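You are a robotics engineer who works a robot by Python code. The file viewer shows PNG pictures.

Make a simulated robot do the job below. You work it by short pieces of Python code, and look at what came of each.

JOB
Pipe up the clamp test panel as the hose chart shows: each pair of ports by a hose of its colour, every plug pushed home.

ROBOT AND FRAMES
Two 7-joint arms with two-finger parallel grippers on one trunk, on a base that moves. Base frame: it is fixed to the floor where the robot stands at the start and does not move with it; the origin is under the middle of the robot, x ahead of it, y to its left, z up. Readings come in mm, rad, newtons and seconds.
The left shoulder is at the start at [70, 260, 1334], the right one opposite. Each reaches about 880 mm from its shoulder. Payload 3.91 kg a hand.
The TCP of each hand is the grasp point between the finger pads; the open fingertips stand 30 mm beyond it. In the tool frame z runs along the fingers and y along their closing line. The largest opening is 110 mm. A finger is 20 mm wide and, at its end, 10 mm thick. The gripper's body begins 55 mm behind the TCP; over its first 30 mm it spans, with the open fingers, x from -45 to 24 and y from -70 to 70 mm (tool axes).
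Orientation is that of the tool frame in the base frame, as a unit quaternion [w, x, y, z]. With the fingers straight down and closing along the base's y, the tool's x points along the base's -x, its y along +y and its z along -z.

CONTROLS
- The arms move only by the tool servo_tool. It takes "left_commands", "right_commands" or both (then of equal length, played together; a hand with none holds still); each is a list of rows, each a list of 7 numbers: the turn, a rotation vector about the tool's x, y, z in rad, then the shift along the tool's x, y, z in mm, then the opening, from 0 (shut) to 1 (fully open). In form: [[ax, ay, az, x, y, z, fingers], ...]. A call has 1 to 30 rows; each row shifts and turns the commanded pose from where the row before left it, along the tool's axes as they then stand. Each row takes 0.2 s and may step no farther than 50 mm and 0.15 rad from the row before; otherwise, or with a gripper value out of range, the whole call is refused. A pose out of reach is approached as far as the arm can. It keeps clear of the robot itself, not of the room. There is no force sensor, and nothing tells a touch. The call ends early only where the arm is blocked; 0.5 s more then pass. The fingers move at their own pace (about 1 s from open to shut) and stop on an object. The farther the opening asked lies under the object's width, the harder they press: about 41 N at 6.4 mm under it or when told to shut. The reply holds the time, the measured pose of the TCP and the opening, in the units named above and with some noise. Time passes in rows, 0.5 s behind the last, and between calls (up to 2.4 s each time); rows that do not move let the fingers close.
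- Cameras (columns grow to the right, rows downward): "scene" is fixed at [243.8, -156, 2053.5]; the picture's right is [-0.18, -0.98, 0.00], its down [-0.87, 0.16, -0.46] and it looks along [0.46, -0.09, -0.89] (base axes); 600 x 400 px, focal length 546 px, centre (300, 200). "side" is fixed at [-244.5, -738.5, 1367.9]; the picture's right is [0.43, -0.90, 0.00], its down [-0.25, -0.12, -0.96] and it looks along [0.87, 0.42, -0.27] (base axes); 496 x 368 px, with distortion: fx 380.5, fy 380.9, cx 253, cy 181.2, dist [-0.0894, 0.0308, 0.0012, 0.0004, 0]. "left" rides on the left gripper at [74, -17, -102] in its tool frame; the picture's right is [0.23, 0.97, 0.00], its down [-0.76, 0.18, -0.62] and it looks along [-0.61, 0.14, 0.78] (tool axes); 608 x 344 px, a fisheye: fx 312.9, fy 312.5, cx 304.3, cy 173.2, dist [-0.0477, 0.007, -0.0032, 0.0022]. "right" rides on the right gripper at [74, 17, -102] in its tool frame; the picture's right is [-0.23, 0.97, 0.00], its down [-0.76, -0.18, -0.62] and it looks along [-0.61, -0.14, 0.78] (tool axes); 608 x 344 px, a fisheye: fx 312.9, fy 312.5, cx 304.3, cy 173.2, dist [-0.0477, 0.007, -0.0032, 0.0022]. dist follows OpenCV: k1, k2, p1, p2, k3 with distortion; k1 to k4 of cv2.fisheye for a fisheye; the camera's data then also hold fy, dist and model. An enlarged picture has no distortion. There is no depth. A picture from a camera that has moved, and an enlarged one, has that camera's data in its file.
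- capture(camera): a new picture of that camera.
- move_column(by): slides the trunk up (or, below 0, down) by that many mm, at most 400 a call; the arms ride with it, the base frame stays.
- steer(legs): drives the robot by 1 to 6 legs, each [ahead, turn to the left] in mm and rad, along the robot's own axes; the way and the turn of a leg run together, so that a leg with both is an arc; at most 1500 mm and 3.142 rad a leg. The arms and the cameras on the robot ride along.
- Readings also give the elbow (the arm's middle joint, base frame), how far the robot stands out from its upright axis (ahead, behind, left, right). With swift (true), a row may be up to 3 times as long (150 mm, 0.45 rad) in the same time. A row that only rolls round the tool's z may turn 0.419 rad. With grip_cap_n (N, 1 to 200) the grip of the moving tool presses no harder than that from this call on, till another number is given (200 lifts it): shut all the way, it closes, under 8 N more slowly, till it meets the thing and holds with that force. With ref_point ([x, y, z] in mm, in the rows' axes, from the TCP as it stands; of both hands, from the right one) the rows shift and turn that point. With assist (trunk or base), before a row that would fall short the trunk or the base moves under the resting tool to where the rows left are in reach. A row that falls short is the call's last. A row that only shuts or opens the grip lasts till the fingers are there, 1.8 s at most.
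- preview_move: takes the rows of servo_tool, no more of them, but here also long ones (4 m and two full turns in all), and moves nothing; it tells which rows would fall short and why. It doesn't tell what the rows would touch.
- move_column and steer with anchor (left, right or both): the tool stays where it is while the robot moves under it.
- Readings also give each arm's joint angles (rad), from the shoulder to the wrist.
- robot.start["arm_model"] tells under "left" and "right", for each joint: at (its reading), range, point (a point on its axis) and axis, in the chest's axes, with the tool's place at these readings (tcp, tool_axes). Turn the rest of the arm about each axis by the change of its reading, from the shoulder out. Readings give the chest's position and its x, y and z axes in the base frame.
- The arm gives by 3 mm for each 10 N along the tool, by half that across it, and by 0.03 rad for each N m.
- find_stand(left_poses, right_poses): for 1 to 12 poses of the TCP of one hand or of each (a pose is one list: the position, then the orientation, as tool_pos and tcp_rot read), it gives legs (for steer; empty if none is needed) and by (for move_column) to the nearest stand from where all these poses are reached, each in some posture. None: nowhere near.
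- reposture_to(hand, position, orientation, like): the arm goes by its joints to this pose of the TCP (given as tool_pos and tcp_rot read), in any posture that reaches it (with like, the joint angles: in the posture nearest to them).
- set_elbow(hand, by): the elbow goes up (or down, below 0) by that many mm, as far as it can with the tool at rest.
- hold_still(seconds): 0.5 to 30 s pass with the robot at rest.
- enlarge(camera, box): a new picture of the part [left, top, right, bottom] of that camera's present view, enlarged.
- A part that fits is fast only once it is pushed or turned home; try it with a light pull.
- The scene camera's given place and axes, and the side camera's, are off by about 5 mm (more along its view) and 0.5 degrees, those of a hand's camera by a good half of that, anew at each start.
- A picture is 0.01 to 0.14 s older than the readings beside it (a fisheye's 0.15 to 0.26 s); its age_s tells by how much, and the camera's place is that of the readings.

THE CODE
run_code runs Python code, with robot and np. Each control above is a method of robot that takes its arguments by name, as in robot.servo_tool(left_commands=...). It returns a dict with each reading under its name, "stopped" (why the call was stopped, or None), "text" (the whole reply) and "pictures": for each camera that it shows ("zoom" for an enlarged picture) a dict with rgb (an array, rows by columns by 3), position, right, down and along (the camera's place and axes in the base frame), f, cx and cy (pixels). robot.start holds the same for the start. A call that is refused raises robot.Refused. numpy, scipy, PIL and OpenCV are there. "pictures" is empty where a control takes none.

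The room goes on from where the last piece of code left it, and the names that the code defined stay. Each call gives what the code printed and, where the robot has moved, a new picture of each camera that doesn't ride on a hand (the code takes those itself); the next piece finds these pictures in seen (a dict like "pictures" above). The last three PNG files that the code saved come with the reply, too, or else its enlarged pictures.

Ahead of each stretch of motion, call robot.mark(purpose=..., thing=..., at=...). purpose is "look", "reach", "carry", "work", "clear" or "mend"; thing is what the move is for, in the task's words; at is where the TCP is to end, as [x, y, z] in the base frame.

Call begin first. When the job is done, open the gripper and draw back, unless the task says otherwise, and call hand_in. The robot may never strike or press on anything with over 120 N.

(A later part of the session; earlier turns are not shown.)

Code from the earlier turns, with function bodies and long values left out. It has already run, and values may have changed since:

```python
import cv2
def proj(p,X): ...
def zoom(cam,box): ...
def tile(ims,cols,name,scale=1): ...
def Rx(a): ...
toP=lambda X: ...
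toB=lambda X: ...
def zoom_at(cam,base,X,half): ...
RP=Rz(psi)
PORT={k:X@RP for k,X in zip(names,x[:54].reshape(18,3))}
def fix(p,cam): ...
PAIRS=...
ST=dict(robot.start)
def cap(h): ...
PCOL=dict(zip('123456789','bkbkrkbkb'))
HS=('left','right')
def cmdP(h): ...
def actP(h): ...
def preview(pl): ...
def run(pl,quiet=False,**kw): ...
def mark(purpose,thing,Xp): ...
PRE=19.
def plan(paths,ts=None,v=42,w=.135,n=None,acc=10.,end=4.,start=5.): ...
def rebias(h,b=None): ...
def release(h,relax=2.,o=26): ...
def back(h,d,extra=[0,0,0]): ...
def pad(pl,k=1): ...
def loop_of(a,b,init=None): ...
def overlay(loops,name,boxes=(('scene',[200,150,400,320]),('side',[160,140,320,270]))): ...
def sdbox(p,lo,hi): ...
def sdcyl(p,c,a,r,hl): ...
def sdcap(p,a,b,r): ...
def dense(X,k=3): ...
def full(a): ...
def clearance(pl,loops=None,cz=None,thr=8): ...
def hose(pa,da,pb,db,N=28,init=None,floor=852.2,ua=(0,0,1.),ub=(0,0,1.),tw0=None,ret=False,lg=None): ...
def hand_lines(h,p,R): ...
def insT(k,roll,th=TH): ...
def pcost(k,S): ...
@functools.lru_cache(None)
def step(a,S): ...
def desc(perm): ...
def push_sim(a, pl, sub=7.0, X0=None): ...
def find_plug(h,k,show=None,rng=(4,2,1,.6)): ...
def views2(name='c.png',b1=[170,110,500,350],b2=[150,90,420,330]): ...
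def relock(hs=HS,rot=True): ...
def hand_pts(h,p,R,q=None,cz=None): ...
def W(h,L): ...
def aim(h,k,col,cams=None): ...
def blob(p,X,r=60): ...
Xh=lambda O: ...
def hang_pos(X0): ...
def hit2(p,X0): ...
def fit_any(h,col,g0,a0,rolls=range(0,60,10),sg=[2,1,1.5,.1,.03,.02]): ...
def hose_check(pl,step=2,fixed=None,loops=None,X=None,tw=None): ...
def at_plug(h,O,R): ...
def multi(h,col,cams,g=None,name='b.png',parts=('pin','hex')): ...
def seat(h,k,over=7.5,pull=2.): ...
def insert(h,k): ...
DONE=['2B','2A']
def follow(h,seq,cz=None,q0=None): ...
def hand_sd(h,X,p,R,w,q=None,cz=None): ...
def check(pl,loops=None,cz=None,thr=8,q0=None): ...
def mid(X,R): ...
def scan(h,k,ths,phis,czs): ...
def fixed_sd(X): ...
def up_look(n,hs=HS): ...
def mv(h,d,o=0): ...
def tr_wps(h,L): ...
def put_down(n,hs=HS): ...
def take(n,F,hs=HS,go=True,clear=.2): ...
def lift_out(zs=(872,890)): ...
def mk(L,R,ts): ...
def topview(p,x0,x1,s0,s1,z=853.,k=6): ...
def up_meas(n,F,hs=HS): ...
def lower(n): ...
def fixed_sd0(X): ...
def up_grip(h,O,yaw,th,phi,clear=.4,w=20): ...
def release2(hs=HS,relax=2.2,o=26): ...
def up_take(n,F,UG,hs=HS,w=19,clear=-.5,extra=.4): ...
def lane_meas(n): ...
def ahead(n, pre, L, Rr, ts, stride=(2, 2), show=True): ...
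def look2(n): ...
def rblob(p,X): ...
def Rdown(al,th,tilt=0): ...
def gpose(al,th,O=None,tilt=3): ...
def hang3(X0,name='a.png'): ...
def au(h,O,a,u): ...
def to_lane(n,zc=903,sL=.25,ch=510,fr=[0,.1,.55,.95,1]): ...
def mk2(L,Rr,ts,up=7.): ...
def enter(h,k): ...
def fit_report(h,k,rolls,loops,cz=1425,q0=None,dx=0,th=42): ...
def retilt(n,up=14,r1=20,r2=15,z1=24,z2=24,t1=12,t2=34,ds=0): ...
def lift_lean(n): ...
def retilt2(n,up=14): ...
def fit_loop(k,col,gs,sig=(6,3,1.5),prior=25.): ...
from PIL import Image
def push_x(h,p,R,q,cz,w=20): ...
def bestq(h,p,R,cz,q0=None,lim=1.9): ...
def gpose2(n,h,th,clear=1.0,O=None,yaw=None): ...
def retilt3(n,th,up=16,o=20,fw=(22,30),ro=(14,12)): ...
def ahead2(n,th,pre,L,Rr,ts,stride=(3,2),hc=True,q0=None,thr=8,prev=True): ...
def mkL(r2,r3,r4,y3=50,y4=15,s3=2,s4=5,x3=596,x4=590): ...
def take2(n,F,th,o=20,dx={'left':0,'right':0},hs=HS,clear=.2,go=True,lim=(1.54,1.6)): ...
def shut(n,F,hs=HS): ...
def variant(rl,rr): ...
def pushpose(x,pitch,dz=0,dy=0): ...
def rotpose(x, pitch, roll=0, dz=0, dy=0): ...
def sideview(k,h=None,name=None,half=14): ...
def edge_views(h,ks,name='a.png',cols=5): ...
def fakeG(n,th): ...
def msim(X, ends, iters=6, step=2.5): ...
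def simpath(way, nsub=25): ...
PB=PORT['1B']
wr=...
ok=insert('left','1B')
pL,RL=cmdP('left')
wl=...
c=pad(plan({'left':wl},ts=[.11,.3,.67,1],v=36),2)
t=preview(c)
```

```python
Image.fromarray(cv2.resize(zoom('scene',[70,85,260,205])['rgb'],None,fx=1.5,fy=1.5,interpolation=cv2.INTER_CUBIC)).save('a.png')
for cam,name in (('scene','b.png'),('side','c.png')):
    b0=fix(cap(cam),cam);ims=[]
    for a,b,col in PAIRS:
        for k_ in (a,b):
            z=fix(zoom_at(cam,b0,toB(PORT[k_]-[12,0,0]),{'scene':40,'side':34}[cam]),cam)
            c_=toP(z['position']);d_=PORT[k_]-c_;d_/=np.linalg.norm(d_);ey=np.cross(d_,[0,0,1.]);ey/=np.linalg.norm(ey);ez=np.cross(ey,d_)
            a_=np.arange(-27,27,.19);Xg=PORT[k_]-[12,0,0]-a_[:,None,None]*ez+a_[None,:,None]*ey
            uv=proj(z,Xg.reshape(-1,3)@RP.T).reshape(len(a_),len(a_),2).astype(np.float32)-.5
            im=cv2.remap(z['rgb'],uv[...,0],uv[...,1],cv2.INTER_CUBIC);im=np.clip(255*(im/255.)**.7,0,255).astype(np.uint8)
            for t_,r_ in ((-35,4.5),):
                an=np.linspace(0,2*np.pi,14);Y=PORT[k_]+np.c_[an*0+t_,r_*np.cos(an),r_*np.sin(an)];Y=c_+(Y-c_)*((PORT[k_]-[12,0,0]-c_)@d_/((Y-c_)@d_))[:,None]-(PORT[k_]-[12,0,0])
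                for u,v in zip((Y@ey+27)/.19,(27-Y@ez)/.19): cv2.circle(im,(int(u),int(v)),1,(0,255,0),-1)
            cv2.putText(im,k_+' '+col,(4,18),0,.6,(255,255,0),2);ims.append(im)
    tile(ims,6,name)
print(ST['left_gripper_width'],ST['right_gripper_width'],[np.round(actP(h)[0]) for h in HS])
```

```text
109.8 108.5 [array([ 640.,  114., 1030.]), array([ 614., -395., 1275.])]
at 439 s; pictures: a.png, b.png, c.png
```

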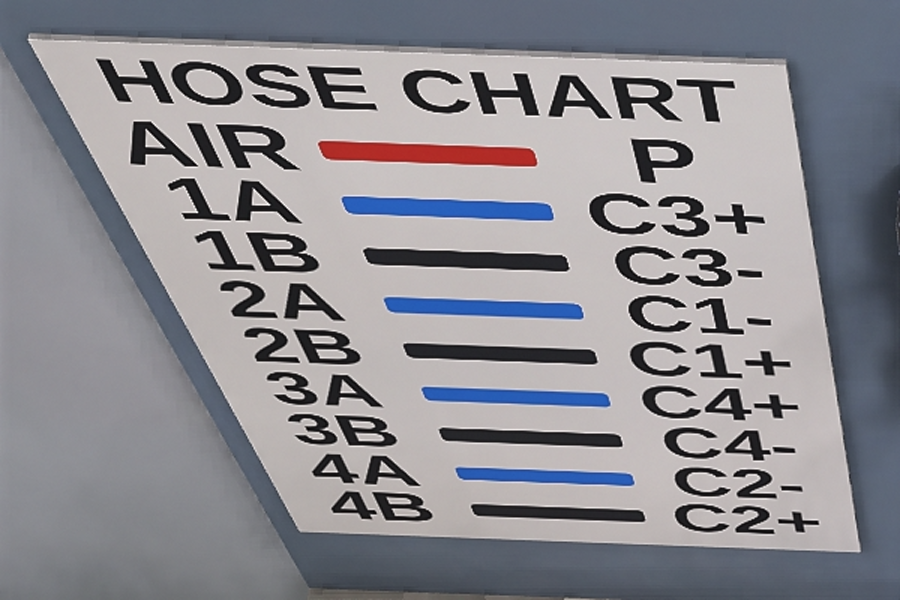

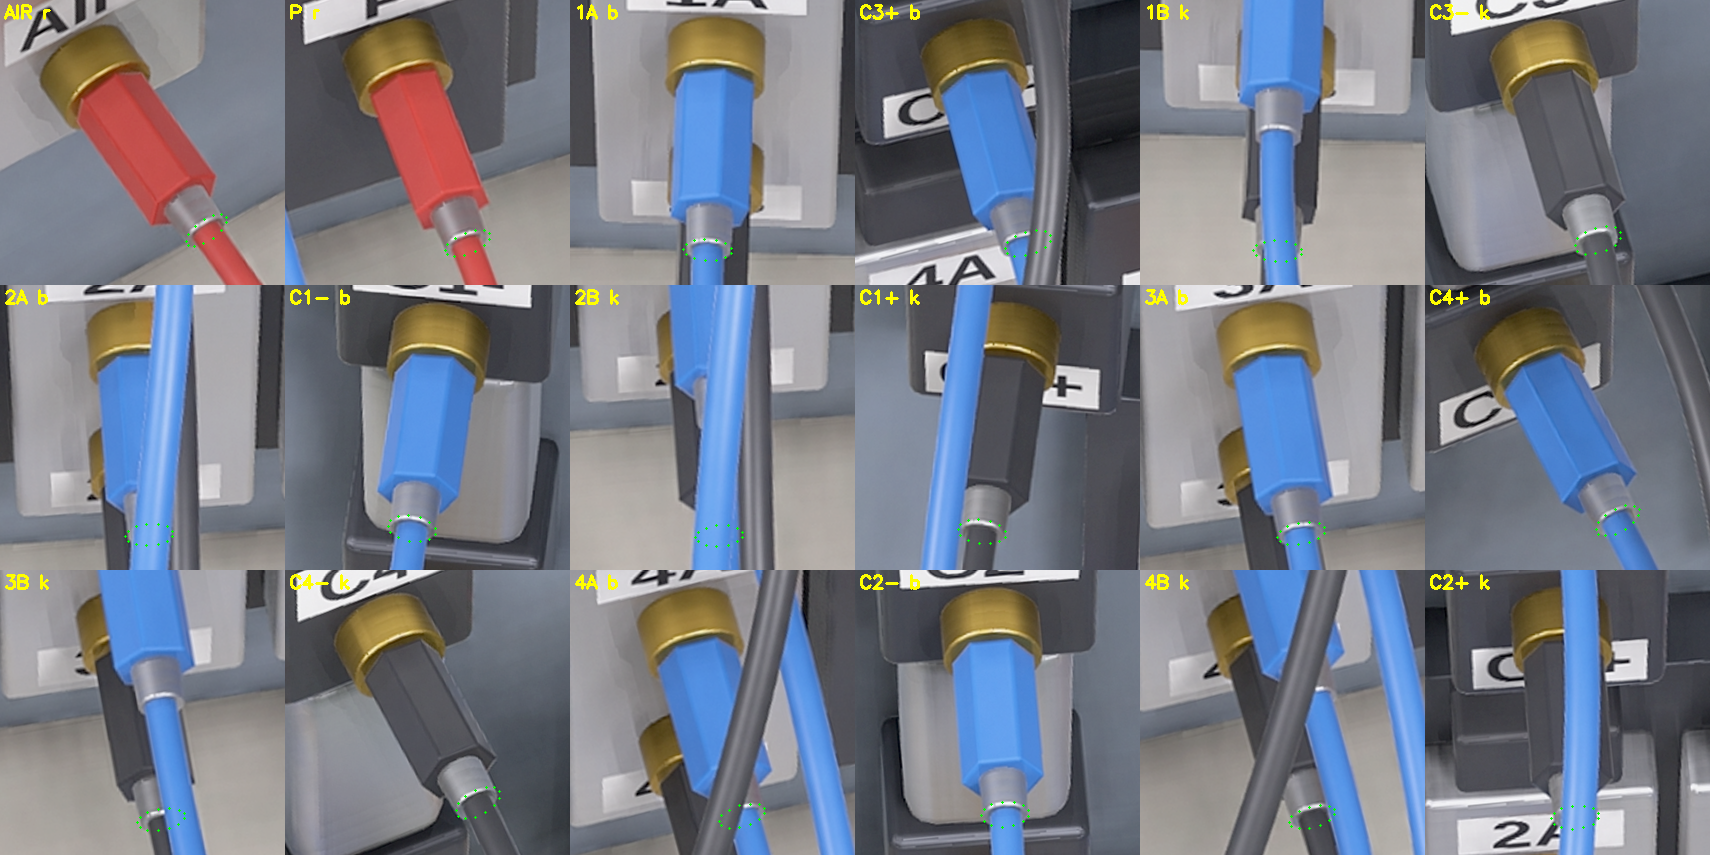

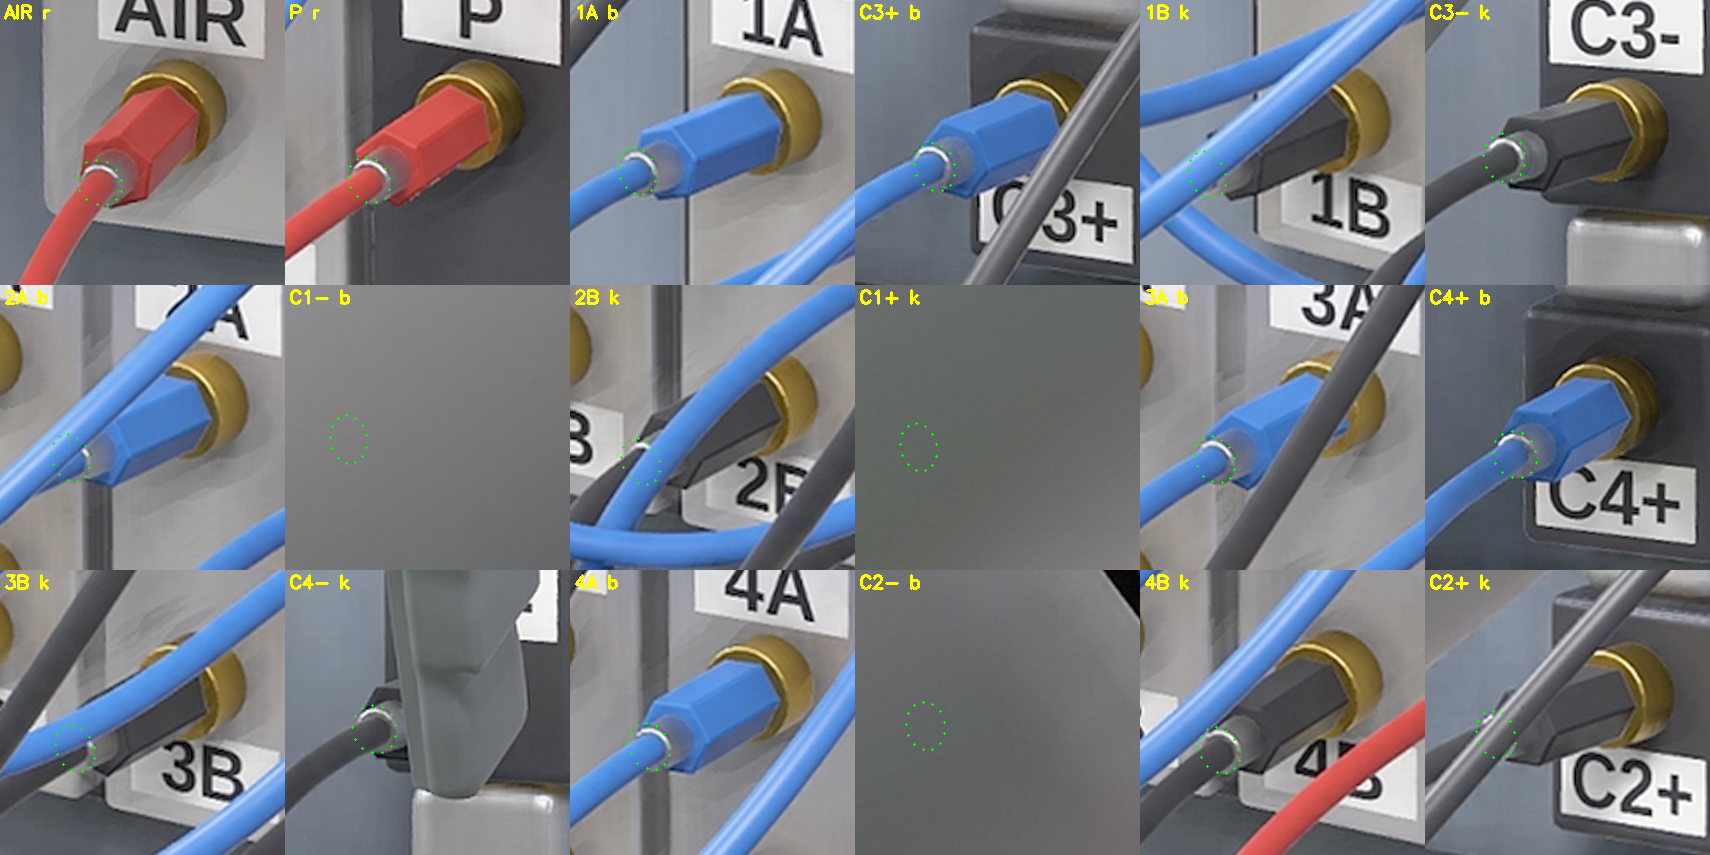

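Request:
hand_in()

```text
Handed in.
```

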